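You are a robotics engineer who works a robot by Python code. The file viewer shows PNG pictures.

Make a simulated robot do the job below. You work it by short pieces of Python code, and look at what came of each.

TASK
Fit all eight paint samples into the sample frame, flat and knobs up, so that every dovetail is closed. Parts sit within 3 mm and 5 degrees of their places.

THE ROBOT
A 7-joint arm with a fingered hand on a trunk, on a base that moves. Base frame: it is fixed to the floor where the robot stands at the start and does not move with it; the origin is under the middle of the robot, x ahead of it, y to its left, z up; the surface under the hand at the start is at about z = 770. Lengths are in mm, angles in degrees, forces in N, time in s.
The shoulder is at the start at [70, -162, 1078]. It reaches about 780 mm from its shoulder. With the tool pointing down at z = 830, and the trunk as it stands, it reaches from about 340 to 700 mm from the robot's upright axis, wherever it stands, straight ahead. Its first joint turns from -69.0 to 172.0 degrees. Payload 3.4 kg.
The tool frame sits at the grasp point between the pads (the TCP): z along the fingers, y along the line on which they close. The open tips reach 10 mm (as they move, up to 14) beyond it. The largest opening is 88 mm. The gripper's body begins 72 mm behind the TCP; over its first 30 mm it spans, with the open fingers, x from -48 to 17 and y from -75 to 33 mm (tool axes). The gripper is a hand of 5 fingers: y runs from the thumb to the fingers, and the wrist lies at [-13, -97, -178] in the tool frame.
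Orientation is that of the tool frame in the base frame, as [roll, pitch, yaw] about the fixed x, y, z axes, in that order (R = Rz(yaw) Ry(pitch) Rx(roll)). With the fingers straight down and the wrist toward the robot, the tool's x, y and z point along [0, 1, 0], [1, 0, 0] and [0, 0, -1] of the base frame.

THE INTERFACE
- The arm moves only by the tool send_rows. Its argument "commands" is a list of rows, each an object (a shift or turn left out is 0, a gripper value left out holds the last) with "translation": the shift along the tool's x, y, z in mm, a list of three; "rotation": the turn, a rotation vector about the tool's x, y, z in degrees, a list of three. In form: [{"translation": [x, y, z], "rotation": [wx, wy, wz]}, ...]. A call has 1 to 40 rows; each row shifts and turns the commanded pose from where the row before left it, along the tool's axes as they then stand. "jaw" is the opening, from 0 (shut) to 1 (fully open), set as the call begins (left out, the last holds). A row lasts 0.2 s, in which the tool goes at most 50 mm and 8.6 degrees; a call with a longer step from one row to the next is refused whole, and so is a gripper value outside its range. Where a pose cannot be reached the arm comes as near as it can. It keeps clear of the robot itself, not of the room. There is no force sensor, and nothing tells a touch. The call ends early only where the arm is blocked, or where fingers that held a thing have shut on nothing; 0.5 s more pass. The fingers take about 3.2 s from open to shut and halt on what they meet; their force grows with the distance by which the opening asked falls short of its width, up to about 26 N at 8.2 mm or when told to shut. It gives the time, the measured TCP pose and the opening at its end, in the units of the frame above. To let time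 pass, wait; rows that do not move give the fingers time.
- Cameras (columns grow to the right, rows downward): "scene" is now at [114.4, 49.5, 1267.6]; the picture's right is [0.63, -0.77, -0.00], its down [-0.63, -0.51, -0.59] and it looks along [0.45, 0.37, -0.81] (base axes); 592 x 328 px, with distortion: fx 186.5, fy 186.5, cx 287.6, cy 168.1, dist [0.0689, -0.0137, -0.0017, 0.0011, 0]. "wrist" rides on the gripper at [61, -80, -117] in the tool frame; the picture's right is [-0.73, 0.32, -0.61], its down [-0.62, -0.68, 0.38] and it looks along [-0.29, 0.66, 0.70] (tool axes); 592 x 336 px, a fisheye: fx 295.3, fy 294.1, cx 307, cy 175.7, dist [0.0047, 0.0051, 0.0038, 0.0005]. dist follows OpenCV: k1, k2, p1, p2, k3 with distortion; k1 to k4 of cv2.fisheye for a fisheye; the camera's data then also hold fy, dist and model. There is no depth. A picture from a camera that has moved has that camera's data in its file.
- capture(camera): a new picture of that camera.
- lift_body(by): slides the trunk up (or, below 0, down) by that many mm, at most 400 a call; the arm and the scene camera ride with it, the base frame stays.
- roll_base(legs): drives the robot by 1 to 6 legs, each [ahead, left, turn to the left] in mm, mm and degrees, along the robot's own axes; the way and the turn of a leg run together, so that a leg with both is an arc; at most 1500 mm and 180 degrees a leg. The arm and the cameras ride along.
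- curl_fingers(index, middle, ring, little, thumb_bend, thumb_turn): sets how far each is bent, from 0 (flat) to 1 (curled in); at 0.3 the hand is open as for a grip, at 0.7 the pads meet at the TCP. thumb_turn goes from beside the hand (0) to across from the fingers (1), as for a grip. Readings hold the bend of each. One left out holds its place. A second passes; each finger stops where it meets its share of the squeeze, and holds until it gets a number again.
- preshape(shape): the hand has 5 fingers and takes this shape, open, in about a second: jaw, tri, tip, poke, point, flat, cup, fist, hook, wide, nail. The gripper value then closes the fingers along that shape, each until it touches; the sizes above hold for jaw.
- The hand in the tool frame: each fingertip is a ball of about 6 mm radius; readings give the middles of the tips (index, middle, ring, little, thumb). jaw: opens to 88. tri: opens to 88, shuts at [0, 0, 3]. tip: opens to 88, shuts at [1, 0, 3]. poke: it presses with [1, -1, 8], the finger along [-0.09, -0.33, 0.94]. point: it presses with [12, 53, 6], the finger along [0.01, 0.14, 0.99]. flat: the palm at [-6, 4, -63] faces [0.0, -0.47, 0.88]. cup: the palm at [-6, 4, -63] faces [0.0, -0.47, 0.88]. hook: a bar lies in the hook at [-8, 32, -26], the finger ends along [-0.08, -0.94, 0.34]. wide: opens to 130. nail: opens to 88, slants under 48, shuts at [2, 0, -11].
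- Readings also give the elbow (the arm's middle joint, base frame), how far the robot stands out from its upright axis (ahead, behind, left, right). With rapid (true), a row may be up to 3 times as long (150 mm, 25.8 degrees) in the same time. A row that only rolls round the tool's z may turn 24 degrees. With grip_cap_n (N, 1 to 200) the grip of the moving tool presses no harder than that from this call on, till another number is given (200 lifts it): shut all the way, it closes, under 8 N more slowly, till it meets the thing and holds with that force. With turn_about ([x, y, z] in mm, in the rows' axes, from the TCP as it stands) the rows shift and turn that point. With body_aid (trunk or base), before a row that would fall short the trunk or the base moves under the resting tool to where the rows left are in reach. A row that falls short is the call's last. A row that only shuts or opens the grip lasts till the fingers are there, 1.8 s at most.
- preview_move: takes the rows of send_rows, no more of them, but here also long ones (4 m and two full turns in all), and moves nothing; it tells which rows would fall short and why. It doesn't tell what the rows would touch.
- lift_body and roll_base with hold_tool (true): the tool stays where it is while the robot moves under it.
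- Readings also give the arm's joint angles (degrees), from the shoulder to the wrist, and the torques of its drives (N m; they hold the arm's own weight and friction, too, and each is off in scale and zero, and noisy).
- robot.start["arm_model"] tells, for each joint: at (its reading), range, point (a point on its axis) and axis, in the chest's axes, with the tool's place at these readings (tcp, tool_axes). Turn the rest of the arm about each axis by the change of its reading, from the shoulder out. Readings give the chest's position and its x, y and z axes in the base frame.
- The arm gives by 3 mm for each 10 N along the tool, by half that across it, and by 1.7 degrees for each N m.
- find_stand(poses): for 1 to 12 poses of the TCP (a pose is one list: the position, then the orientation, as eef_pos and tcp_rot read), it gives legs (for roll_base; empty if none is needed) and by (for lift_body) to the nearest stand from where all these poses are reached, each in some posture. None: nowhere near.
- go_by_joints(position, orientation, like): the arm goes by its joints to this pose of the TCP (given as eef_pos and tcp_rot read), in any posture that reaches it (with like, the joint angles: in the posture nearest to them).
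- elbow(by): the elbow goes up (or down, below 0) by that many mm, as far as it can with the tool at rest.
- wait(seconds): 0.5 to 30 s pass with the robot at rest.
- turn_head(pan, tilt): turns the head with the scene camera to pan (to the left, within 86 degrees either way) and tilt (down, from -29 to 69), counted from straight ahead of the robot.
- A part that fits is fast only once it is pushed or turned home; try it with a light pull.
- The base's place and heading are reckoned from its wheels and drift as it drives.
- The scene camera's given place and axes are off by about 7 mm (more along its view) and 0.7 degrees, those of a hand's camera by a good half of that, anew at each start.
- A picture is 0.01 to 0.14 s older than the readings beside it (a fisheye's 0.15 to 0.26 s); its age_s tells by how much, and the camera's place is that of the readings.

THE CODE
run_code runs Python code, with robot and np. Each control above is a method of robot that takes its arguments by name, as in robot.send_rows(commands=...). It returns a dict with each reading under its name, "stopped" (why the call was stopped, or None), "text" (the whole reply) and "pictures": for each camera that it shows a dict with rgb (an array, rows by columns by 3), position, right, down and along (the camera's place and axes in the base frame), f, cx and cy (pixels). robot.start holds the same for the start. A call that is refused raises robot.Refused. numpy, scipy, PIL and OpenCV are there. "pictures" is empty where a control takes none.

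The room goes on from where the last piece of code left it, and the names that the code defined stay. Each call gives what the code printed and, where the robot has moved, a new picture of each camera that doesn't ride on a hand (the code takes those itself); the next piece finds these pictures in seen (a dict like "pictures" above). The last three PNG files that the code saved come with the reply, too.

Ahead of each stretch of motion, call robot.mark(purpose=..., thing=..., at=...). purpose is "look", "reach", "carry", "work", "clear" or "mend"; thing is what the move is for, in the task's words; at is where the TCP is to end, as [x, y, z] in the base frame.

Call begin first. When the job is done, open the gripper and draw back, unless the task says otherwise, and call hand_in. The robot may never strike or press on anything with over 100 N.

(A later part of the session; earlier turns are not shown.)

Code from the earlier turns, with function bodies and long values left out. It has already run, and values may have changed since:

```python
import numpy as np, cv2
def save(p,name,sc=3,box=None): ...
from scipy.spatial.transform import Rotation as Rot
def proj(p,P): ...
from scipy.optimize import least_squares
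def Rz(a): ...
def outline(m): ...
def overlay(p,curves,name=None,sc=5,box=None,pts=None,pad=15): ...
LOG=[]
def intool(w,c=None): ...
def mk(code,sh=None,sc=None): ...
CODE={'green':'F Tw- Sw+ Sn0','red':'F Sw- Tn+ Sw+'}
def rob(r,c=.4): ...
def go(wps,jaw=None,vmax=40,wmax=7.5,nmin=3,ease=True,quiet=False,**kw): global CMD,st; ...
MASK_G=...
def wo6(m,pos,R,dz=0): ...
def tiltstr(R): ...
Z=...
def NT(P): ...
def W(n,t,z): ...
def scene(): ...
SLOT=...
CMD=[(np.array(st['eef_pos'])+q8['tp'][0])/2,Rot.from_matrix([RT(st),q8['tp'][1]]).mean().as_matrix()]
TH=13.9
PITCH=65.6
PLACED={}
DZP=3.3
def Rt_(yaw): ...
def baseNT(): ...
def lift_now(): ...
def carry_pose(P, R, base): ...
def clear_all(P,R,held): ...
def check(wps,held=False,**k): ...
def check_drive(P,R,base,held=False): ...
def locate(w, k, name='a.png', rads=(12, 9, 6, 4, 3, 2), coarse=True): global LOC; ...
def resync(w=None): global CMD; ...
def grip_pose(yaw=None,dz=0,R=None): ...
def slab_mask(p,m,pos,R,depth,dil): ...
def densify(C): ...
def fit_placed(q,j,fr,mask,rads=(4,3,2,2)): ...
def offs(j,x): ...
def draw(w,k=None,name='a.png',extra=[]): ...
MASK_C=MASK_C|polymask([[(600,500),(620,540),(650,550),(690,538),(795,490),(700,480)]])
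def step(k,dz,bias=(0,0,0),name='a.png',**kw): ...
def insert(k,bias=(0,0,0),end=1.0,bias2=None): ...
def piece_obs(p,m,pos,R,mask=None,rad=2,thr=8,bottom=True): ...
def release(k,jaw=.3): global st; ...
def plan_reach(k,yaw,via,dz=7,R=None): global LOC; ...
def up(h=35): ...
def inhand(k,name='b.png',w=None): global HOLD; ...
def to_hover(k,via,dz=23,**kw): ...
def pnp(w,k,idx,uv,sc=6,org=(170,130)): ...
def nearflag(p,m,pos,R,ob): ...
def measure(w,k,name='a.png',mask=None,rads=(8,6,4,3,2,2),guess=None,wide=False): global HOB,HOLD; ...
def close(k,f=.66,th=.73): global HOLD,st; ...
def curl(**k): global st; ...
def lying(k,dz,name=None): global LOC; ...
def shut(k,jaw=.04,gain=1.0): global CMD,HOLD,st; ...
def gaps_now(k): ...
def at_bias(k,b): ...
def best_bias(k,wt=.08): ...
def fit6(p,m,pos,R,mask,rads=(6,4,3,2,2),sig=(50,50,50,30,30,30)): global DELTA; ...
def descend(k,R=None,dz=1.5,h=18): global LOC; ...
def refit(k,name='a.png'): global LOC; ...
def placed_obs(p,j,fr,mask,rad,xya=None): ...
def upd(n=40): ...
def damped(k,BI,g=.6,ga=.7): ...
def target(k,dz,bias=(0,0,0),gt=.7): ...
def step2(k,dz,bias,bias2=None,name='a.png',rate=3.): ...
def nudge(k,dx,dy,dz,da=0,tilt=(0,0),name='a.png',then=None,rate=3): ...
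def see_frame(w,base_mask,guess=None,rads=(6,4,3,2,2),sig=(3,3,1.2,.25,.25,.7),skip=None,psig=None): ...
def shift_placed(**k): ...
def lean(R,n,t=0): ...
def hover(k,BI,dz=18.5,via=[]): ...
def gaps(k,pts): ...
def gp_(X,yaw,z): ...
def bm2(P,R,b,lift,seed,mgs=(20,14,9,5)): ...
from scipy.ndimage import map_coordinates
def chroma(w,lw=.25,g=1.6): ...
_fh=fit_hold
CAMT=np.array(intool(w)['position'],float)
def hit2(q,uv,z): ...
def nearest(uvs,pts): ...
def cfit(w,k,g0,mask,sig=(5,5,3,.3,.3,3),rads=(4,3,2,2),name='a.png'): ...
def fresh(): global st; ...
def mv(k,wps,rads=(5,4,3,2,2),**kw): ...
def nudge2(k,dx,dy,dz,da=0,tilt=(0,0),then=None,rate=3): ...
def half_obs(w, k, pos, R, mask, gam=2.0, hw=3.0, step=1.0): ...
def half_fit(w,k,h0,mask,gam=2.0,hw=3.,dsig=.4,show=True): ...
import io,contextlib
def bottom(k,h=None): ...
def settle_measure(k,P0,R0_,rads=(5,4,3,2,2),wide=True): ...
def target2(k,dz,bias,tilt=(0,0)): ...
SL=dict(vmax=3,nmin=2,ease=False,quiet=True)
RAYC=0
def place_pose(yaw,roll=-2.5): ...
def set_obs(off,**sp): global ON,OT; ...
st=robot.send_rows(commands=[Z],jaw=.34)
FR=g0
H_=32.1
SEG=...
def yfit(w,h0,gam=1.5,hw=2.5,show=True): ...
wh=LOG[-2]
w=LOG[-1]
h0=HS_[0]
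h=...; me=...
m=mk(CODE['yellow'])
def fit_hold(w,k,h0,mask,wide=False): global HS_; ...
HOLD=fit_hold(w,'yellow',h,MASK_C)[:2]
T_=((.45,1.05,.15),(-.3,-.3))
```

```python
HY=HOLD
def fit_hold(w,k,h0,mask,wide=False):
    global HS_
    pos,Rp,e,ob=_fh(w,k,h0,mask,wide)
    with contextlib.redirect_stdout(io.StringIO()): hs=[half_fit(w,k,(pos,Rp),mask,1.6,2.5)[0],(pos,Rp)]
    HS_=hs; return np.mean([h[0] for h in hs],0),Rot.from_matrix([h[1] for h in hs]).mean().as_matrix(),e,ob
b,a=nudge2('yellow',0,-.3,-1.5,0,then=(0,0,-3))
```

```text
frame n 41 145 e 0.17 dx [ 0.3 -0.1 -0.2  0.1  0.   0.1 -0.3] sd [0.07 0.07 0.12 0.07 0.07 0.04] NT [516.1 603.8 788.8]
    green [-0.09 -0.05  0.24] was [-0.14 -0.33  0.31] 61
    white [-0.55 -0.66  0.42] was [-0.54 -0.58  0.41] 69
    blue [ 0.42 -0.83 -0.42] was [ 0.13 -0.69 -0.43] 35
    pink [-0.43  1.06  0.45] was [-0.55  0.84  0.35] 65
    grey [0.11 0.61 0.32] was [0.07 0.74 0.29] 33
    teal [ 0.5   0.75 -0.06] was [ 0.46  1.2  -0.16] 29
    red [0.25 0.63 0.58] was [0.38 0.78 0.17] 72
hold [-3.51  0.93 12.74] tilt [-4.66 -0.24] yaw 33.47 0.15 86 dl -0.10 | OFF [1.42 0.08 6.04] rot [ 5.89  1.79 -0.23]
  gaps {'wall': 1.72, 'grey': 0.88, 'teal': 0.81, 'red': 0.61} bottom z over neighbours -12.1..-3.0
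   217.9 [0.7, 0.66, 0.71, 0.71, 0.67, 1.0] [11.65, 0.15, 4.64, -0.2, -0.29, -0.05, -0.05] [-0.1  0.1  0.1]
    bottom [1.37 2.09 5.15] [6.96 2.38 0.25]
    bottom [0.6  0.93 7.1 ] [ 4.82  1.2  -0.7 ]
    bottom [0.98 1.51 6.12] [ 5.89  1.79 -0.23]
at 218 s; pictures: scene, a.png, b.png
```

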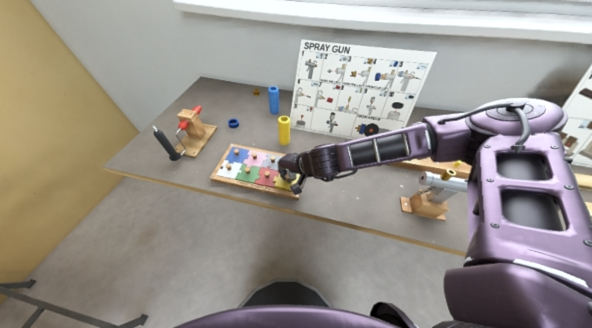

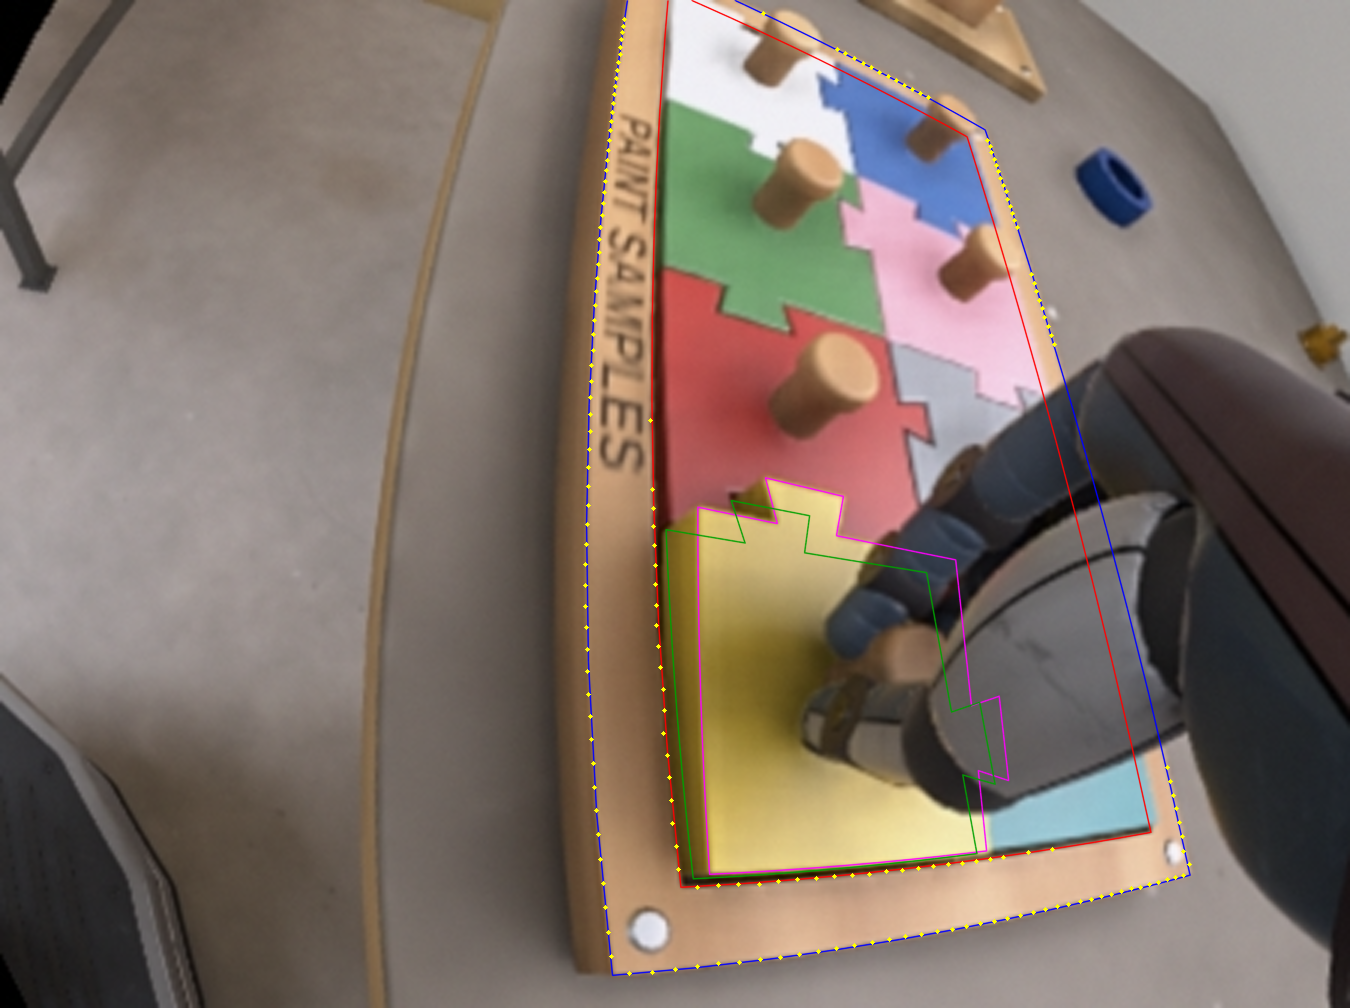

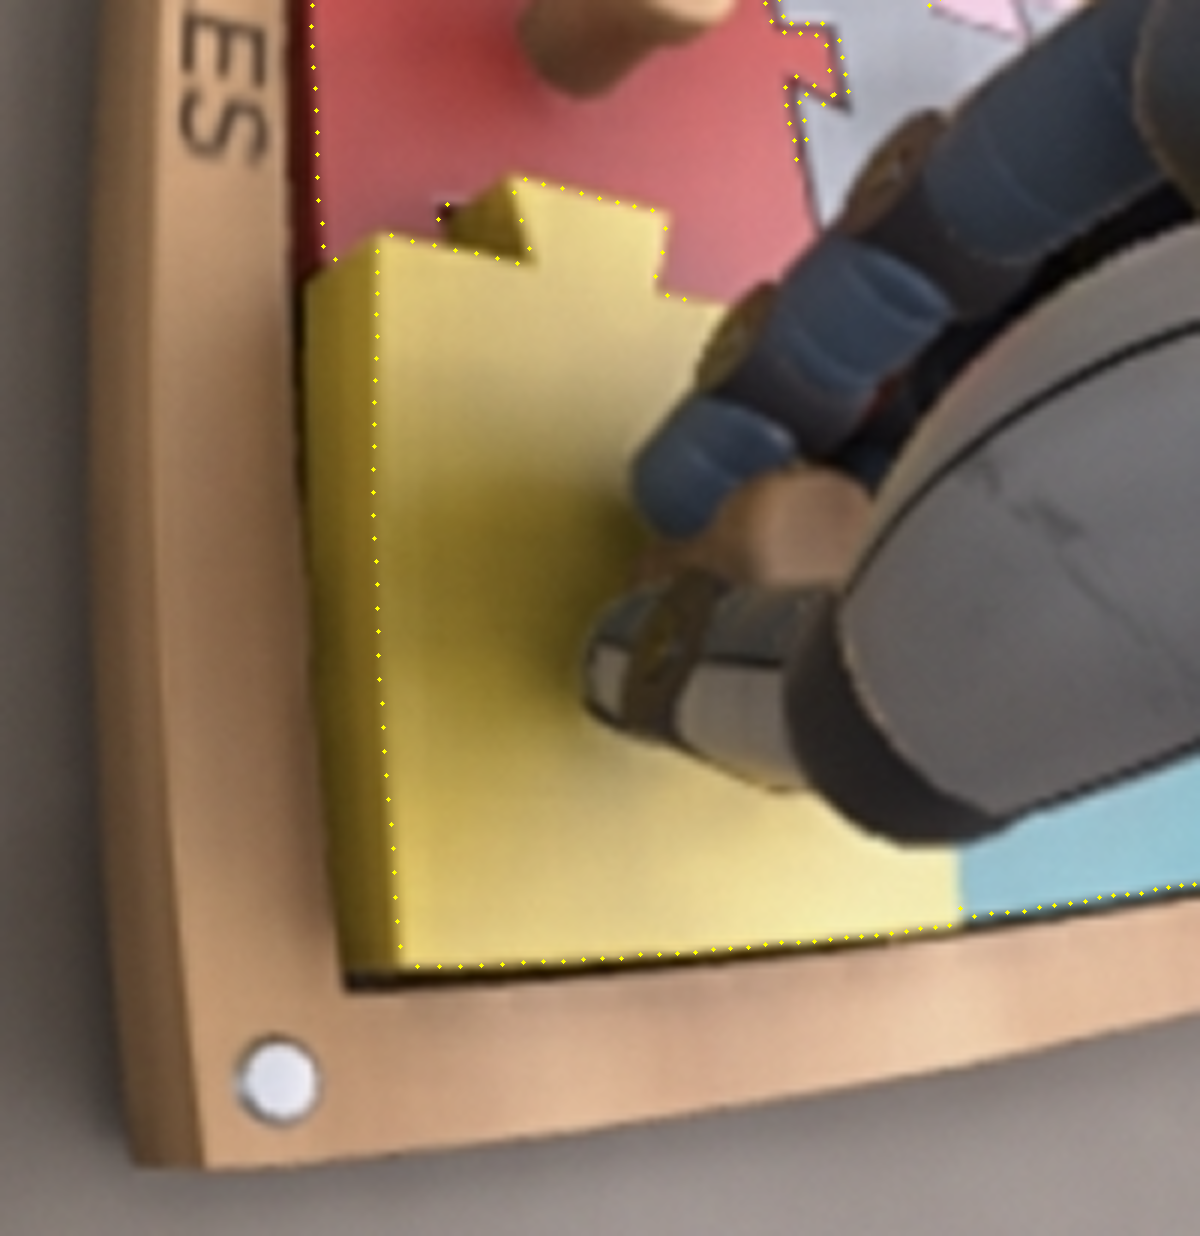

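```python
SEG0=list(SEG); w=LOG[-1]
SEG=SEG0[:6]+[((H_,-29,-TH),(H_,-10,-TH),(1,0,0),0),((29,H_,0),(-29,H_,0),(0,1,0),1),((-H_,26,0),(-H_,30.2,0),(-1,0,0),0)]+SEG0[9:]
for gam in (1,2.2): h,me=yfit(w,HOLD,gam,2.)
pts=(wo6(m,*h,-TH)-FR[0])@FR[1]; print(np.c_[pts[:,:2],pts[:,2]-DZP].round(1))
def top3(j): v=PLACED[j]; V=outline(mk(CODE[j])); return np.c_[V@Rz(v[2])[:2,:2].T+v[:2],np.full(len(V),DZP)]
print(top3('red')[:,:2].round(1).tolist()); print(top3('teal')[:,:2].round(1).tolist())
overlay(intool(w),[wo6(m,*h),wo6(m,*h,-TH),top3('red')@FR[1].T+FR[0]],'a.png',9,(205,150,350,310),pts=me)
w2=dict(w); w2['rgb']=(255*(w['rgb']/255.)**.7).astype(np.uint8); save(w2,'b.png',16,(210,150,290,210)); print(st['fingertips'],st['finger_gap'])
```

```text
yfit [-3.5   0.83 12.04] tilt [-3.7  -0.63] yaw 33.39 [ 0.09 -0.1 ] e 0.18 bottom [1.14 1.34 6.79] [ 5.68  0.78 -0.31]
     {0: -0.3, 1: 0.33, 2: -0.11, 3: 0.1, 4: -0.27, 5: -0.09, 6: 0.84, 7: -0.0, 8: -0.02, 9: -0.17, 10: -0.26}
yfit [-3.48  0.81 12.07] tilt [-3.71 -0.38] yaw 33.28 [-0.02 -0.1 ] e 0.19 bottom [1.08 1.28 6.76] [ 5.47  0.93 -0.42]
     {0: -0.13, 1: 0.34, 2: -0.09, 3: -0.02, 4: -0.14, 5: -0.11, 6: 1.24, 7: -0.01, 8: -0.0, 9: -0.16, 10: -0.52}
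[[ -63.5  -65.    -3.5]
 [ -64.1 -128.9   -9.7]
 [   0.1 -129.3  -10.7]
 [   0.3 -112.2   -9.1]
 [   9.3 -114.7   -9.5]
 [   9.4  -95.9   -7.7]
 [   0.4  -98.2   -7.8]
 [   0.6  -65.4   -4.6]
 [ -32.4  -65.2   -4.1]
 [ -29.9  -56.2   -3.2]
 [ -48.7  -56.1   -2.9]
 [ -46.4  -65.1   -3.8]]
[[-64.6, -0.0], [-64.4, -64.2], [-48.9, -64.2], [-51.3, -55.3], [-29.2, -55.2], [-31.6, -64.1], [-0.2, -64.0], [-0.3, -27.1], [8.7, -29.5], [8.7, -18.5], [-0.4, -20.9], [-0.4, 0.2], [-31.8, 0.1], [-29.4, -8.8], [-51.4, -8.9], [-49.1, 0.0]]
[[1.1, -129.2], [65.3, -129.4], [65.4, -65.2], [49.9, -65.1], [52.3, -74.1], [30.2, -74.0], [32.7, -65.1], [1.3, -65.0], [1.2, -96.4], [10.1, -94.0], [10.0, -116.1], [1.1, -113.7]]
[[4.9, 6.5, 2.1], [-9.8, 10.2, 4.3], [-23.0, 2.3, -0.7], [-35.8, 4.2, -10.4], [0.4, -11.1, 3.1]] 5.2
at 218 s; pictures: a.png, b.png
```

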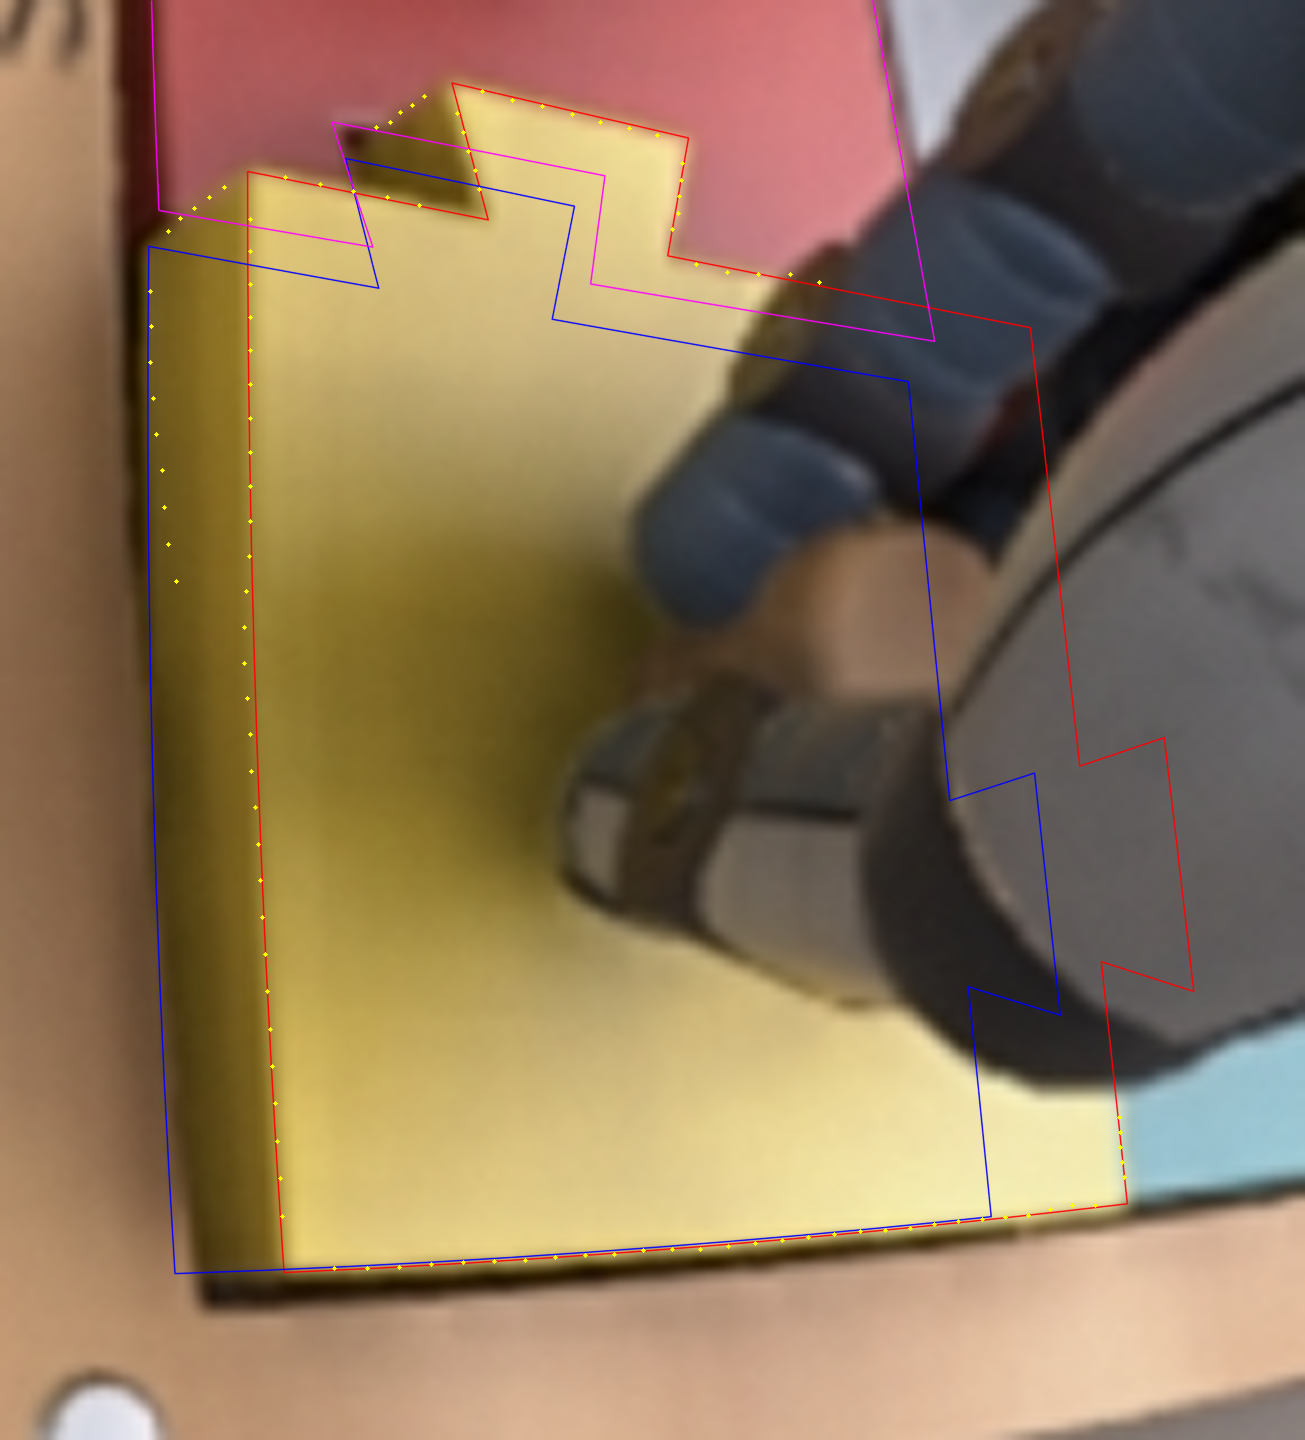

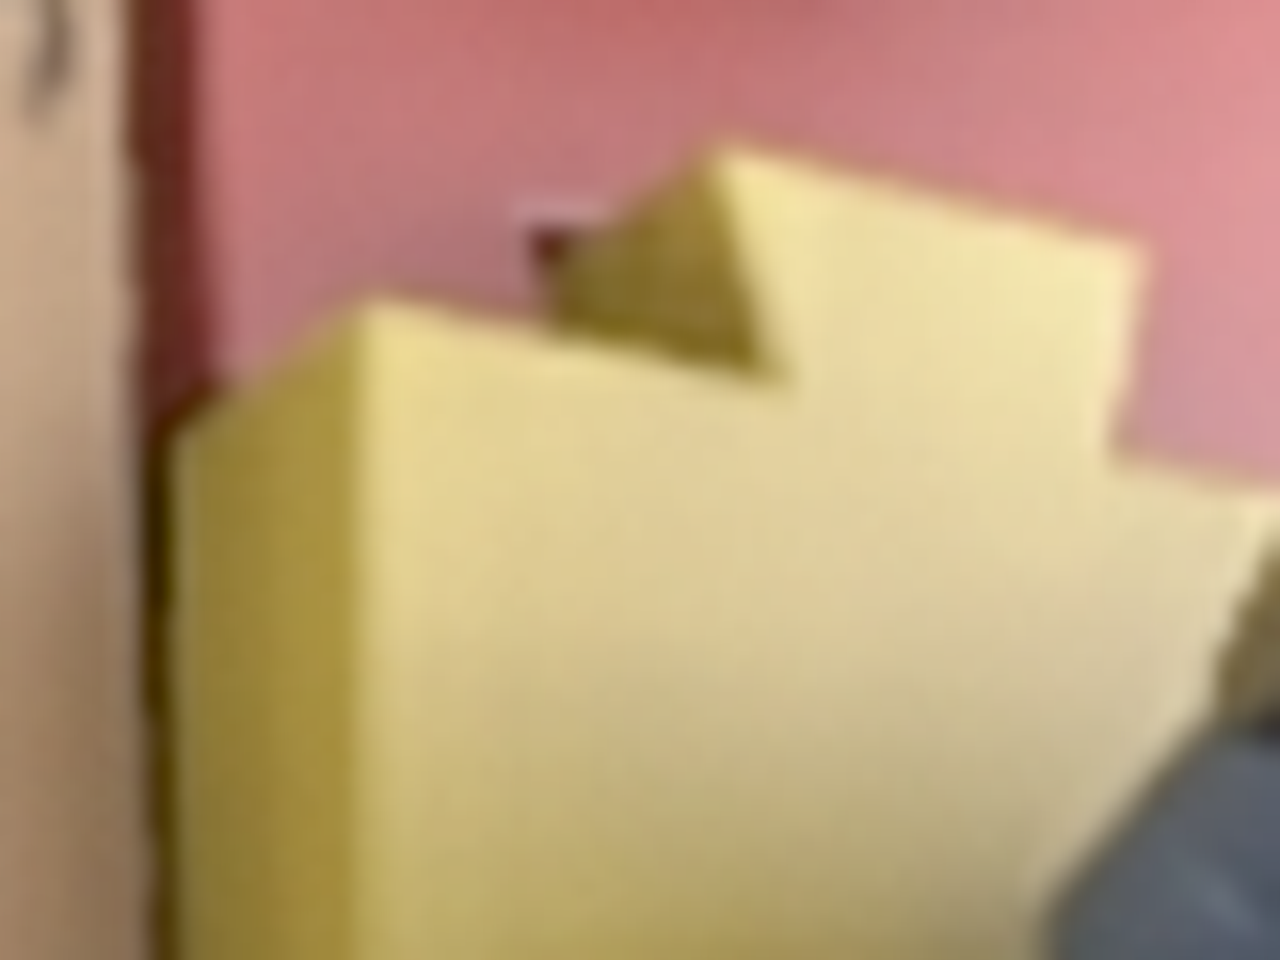

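```python
HOLD=h
b,a=nudge2('yellow',-.5,.5,-3,.3,tilt=(-3.8,-.5),then=(0,0,-2.6))
```

```text
frame n 37 134 e 0.13 dx [ 0.5 -0.  -0.3  0.   0.1 -0.2 -0.4] sd [0.07 0.07 0.12 0.07 0.07 0.04] NT [516.5 604.  788.2]
    green [-0.06 -0.08  0.32] was [-0.14 -0.33  0.31] 63
    white [-0.65 -0.57  0.43] was [-0.54 -0.58  0.41] 53
    blue [ 0.36 -0.78 -0.46] was [ 0.13 -0.69 -0.43] 35
    pink [-0.45  1.02  0.42] was [-0.55  0.84  0.35] 69
    grey [0.15 0.54 0.3 ] was [0.07 0.74 0.29] 30
    teal [ 0.41  0.58 -0.04] was [ 0.46  1.2  -0.16] 31
    red [0.4  0.69 0.17] was [0.38 0.78 0.17] 71
hold [-3.83  1.39 13.19] tilt [-3.47  1.27] yaw 33.79 0.16 86 dl -0.12 | OFF [ 1.73  0.63 -0.43] rot [0.08 1.26 0.04]
  gaps {'wall': 1.73, 'grey': 1.33, 'teal': 0.3, 'red': 0.27} bottom z over neighbours -15.3..-13.6
   219.6 [0.7, 0.66, 0.71, 0.71, 0.67, 1.0] [11.72, 0.19, 4.72, -0.15, -0.35, -0.15, 0.01] [ 0.6 -0.3 -0.7]
    bottom [ 2.45  1.12 -1.94] [0.22 0.89 0.11]
    bottom [0.4  0.18 1.09] [-0.06  1.62 -0.02]
    bottom [ 1.43  0.65 -0.43] [0.08 1.26 0.04]
at 220 s; pictures: scene, a.png, b.png
```

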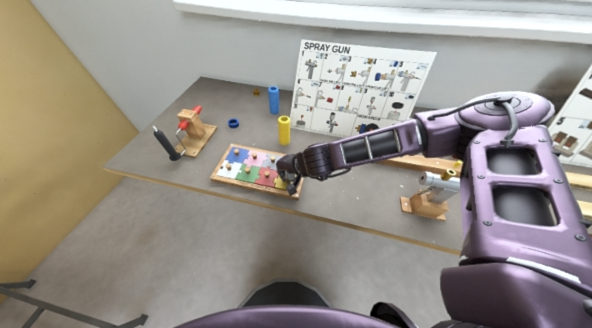

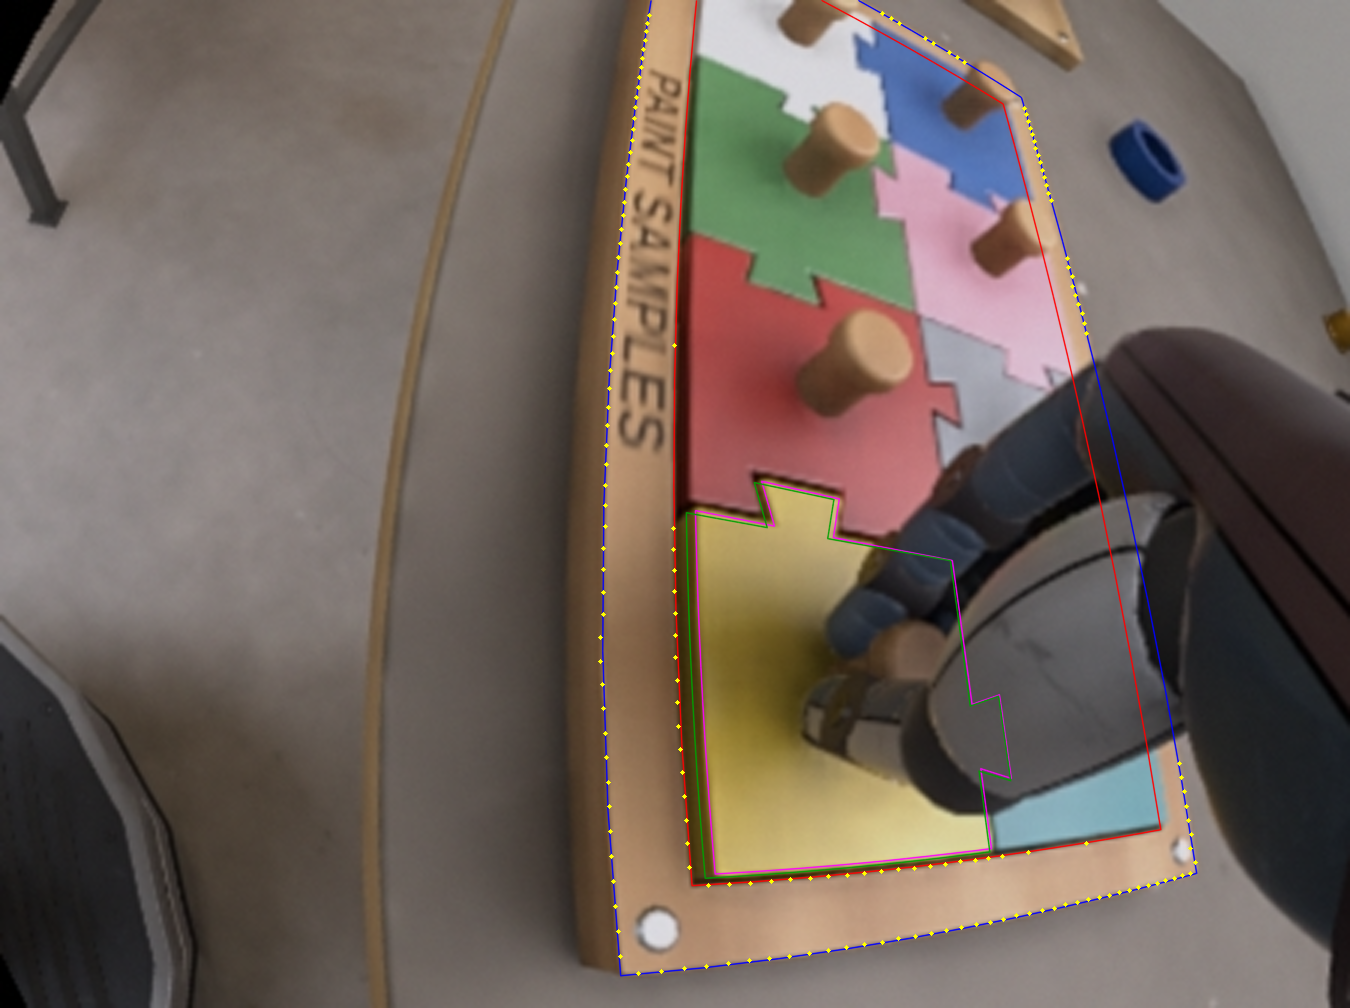

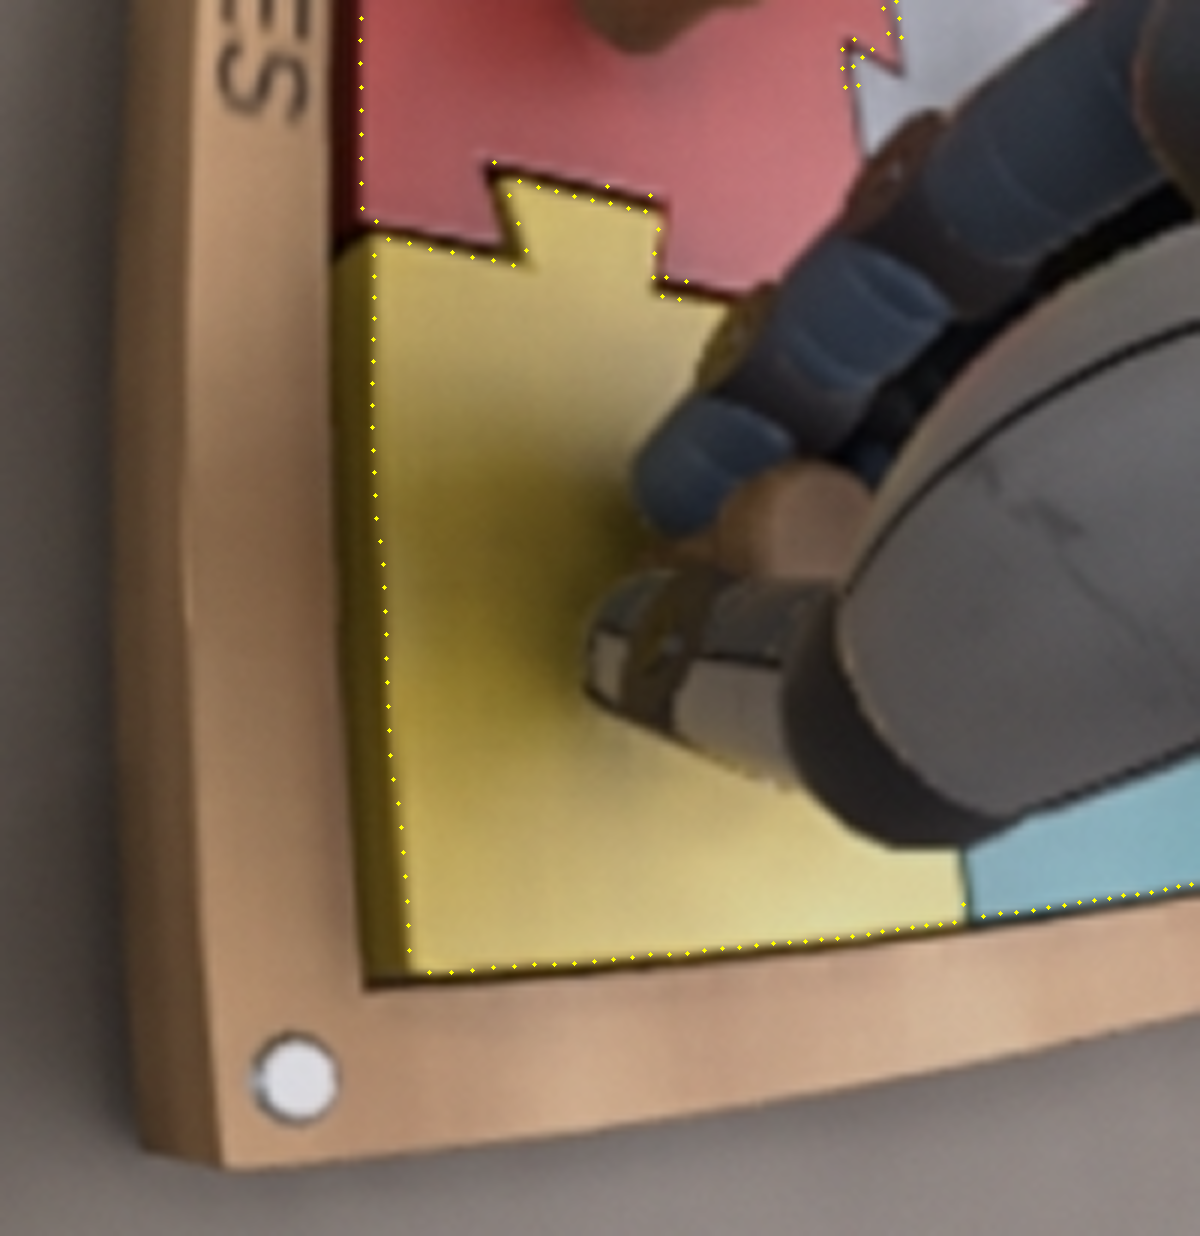

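```python
go([(CMD[0]+[0,0,-1.0],CMD[1],1)],nmin=1,ease=False,quiet=True)
Pe=W(515,490,960); robot.mark(purpose='clear',thing='yellow paint sample',at=Pe.round(0).tolist())
st=robot.send_rows(commands=[Z],jaw=.34); print(st['finger_gap'])
wps=[up(40),(Pe,Rt_(135))]; ok,c=check(wps); assert ok and c>50 and st['finger_gap']>26
go(wps,jaw=.7); w=fresh(); wEnd=w
PLACED['yellow']=(SLOT['yellow'][0]*PITCH+.6,SLOT['yellow'][1]*PITCH+.3,180); PLACED['teal']=(SLOT['teal'][0]*PITCH+.45,SLOT['teal'][1]*PITCH+.5,-90)
see_frame(w,MASK_G,None,rads=(6,4,3,2,2),psig=1.)
save(w,'a.png',2.5,(0,0,592,336))
```

```text
29.1
clear 122yr 122yr 122yr 123yr 130yr 140yr 145yr
every row is in reach
{'stopped': None, 't': 223.5, 'eef_pos': [374.1, 602.8, 960.6], 'tcp_rot': [-179.7, -0.2, 149.5], 'finger_gap': 63.0, 'joint angles': [118.3, 35.2, -111.6, 120.7, -106.6, 55.1, -113.7], 'robot x, y, heading': [-28.5, 374.1, 31.9], 'chest position': [-31.2, 372.2, 1082.1]}
  read-cmd [-1.8 -0.5  0.6] [-0.16  0.32  0.  ]
 frame n 4 136 e 0.11 dx [-0.2 -0.2 -1.   0.   0.3 -0.1  0.2] sd [0.18 0.19 0.29 0.13 0.12 0.08] NT [516.5 603.7 789.6]
    green [0.09 0.55 0.19] was [-0.14 -0.33  0.31] 78
    white [-0.21  0.04  0.11] was [-0.54 -0.58  0.41] 89
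    blue [ 0.51  1.75 -0.35] was [ 0.13 -0.69 -0.43] 56
    pink [-0.47  1.1   0.33] was [-0.55  0.84  0.35] 89
    grey [0.19 0.7  0.1 ] was [0.07 0.74 0.29] 93
    teal [1.08 0.15 0.02] was [0.45 0.5  0.  ] 82
    red [-0.01  0.83 -0.24] was [0.38 0.78 0.17] 116
    yellow [0.72 0.01 0.45] was [0.6 0.3 0. ] 111
at 224 s; pictures: scene, a.png
```

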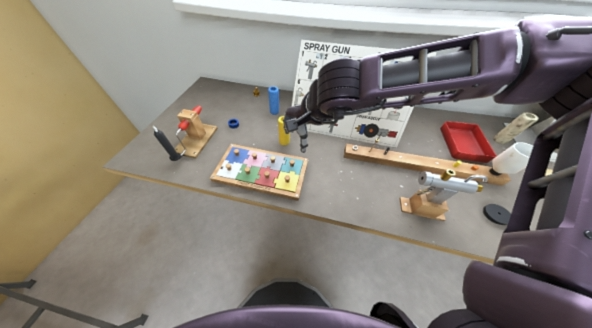

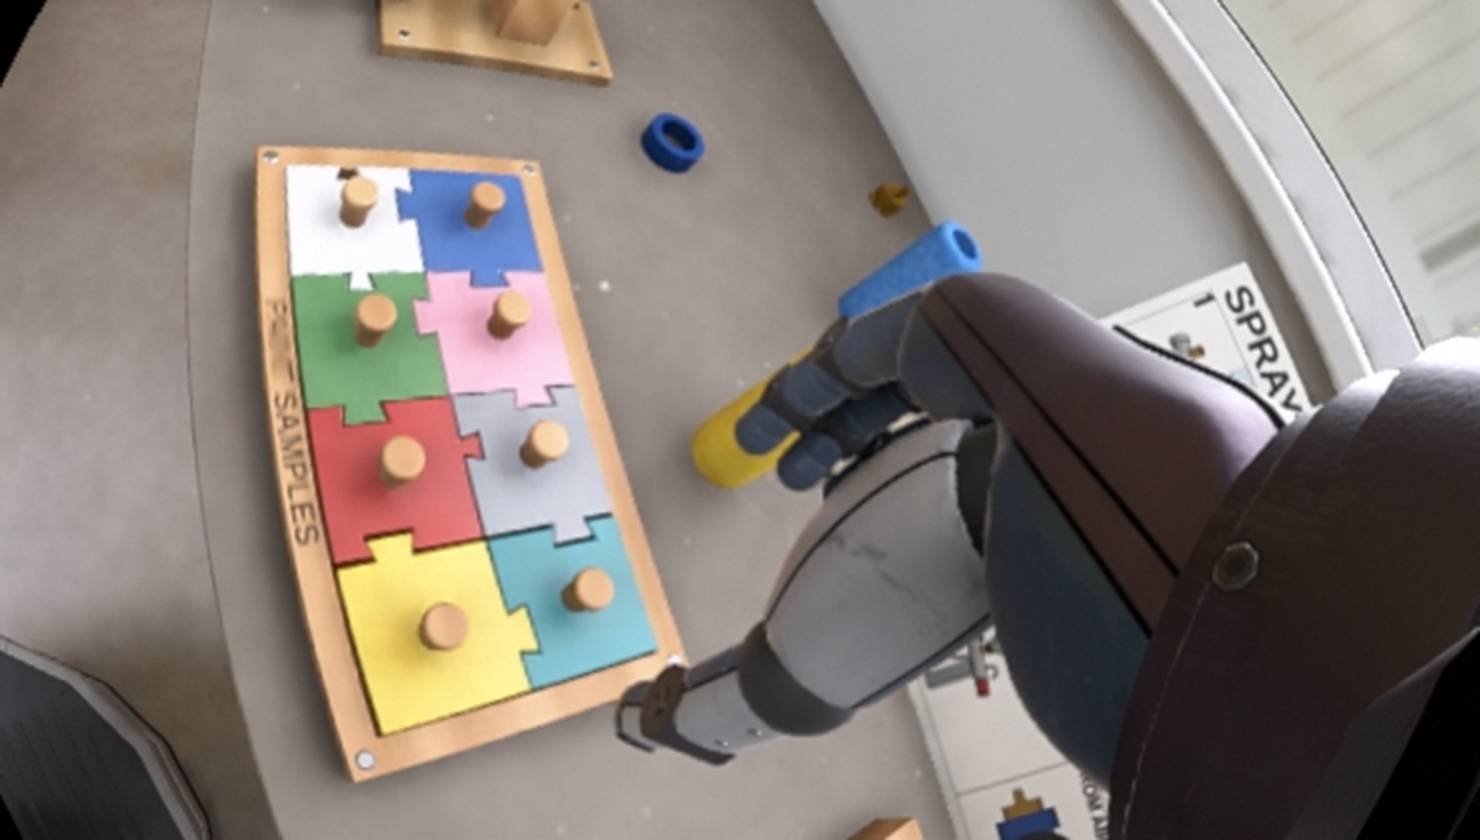

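```python
save(wEnd,'a.png',5,(90,45,290,325))
save(scene(),'b.png',10,(200,135,320,205))
for i in (8,21,22):
    print(i,NT(LOG[i]['st']['eef_pos']).round(0),LOG[i]['st']['tcp_rot'])
from PIL import Image
Image.fromarray(np.vstack([cv2.resize(LOG[i]['rgb'].astype(np.uint8),None,fx=2.3,fy=2.3,interpolation=cv2.INTER_CUBIC) for i in (8,21)])).save('c.png')
```

```text
8 [ 559.  567. 1004.] [-179.9, -0.2, 69.0]
21 [739. 755. 930.] [179.9, 0.3, 119.3]
22 [641. 545. 930.] [180.0, 0.1, 109.9]
at 224 s; pictures: a.png, b.png, c.png
```

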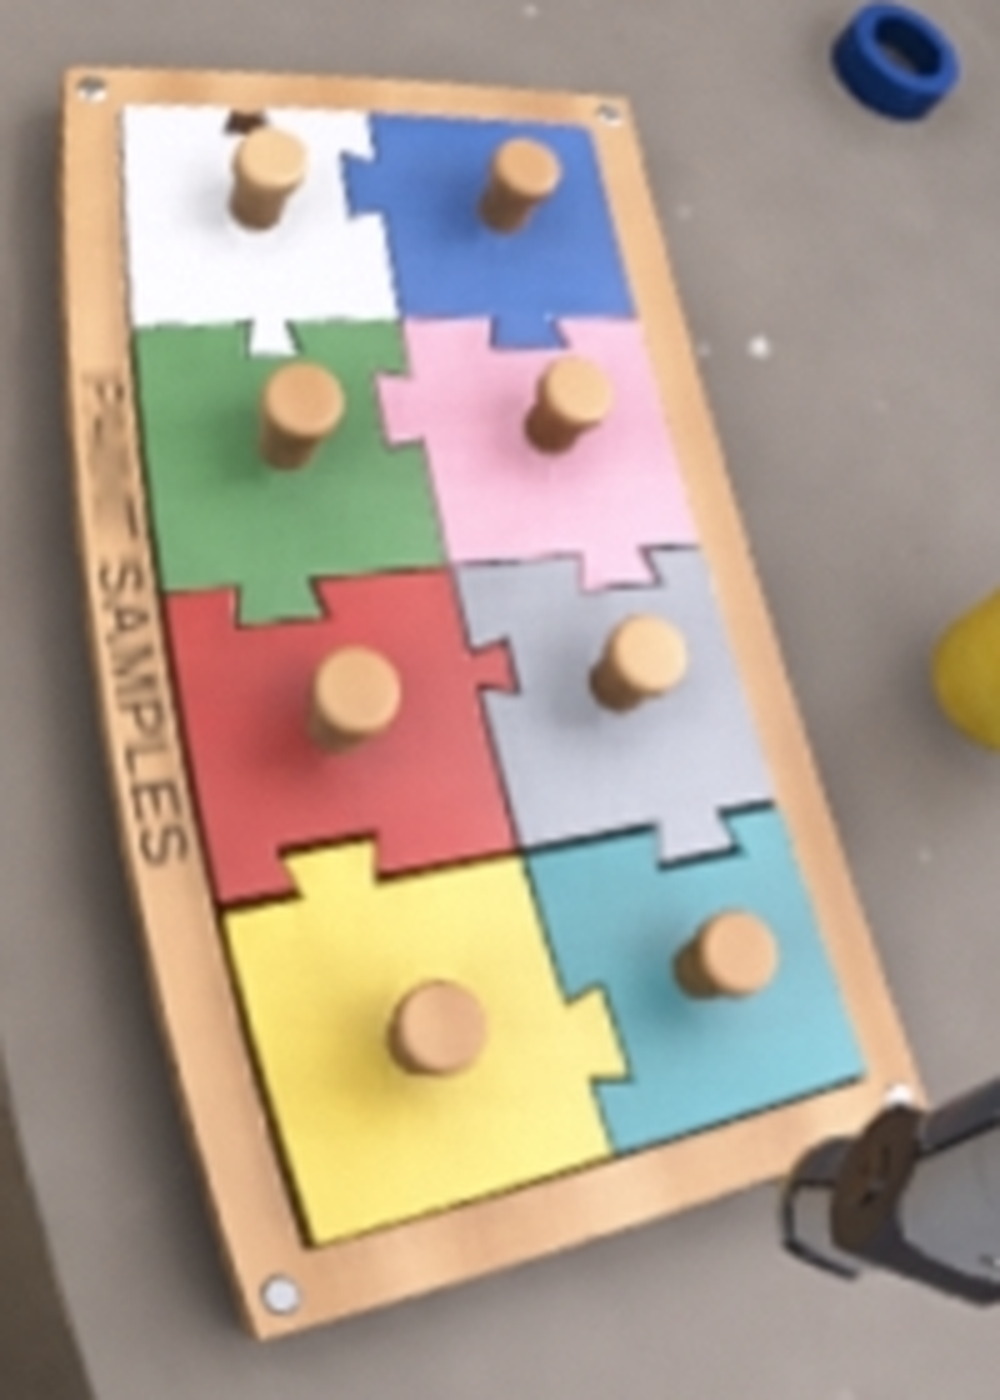

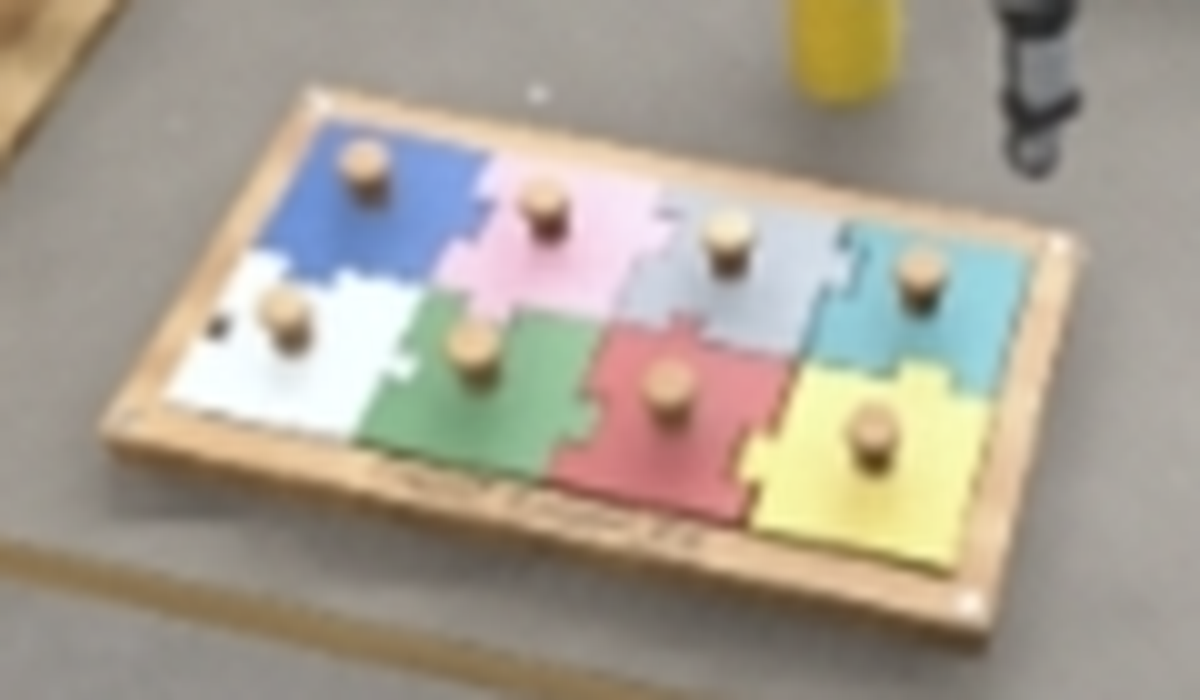

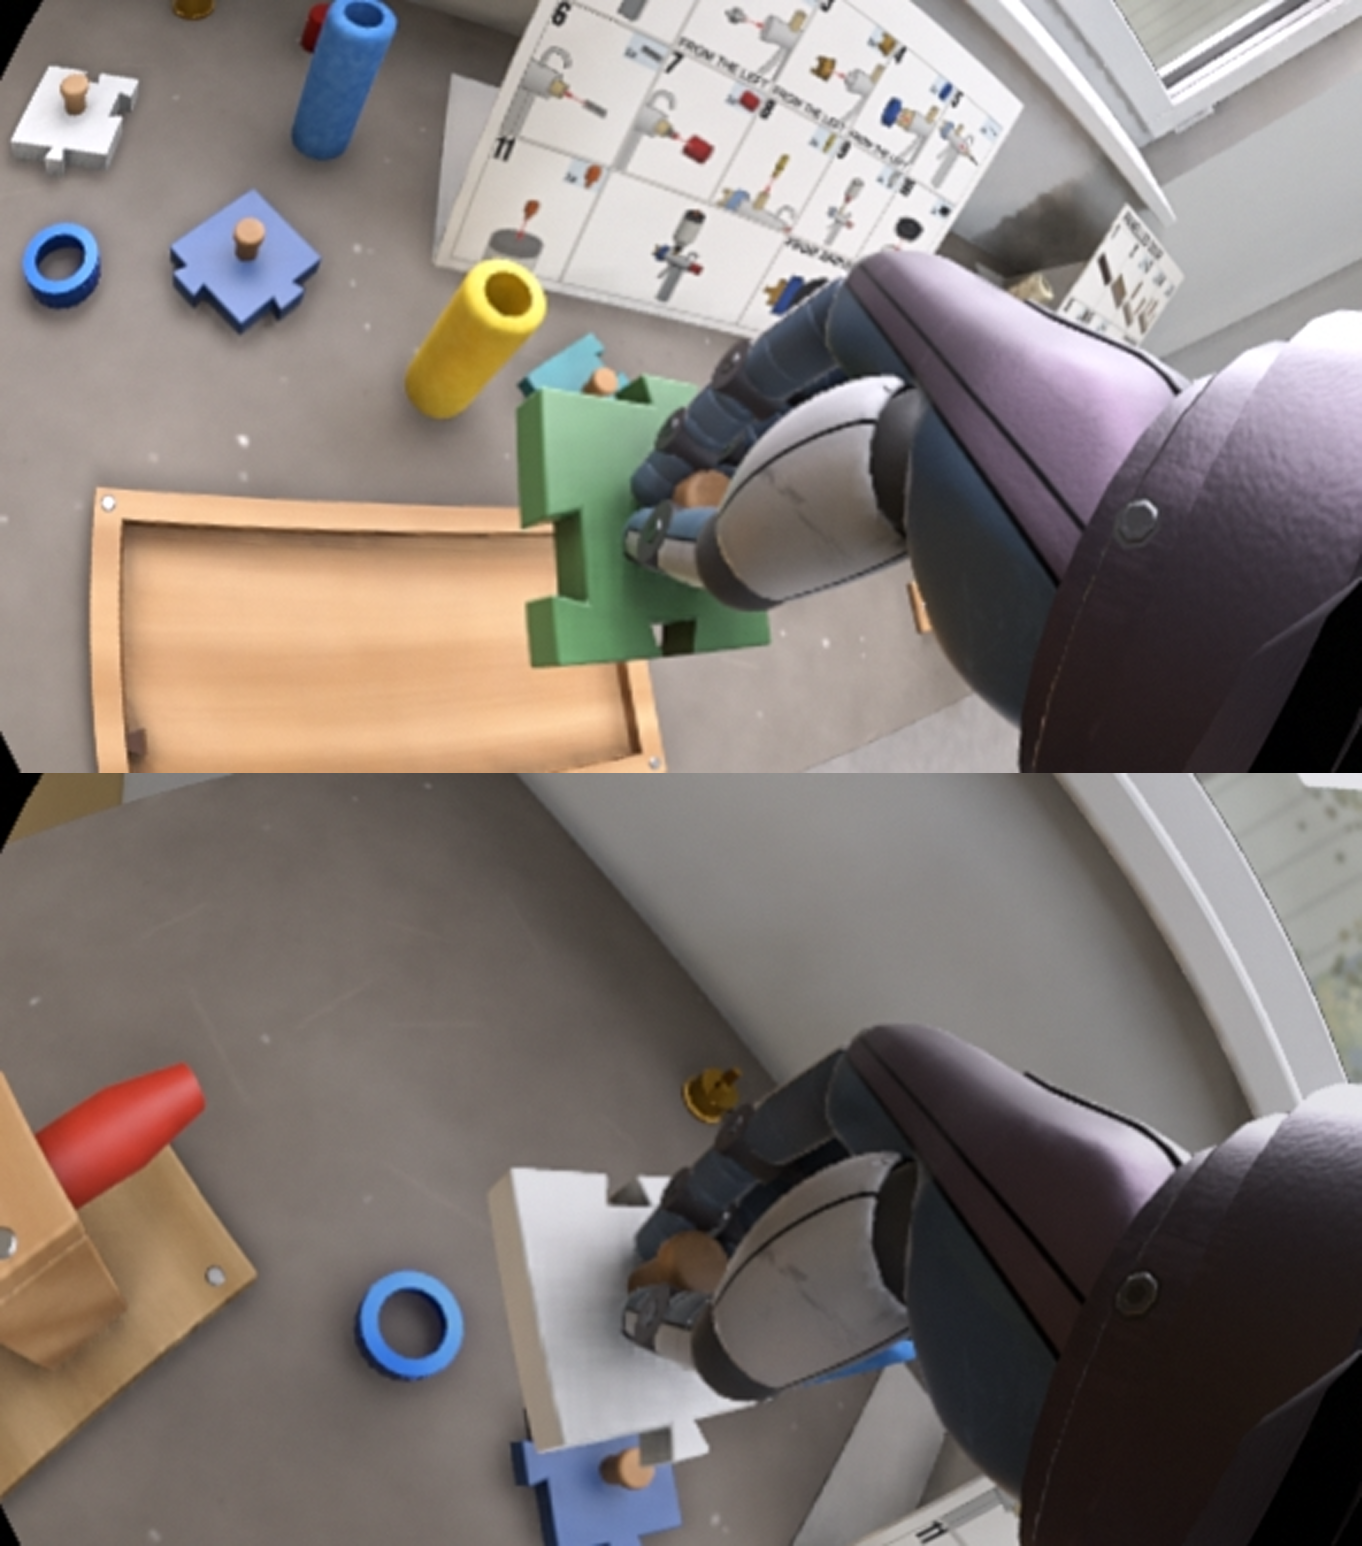

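Request:
hand_in()

```text
Handed in.
```

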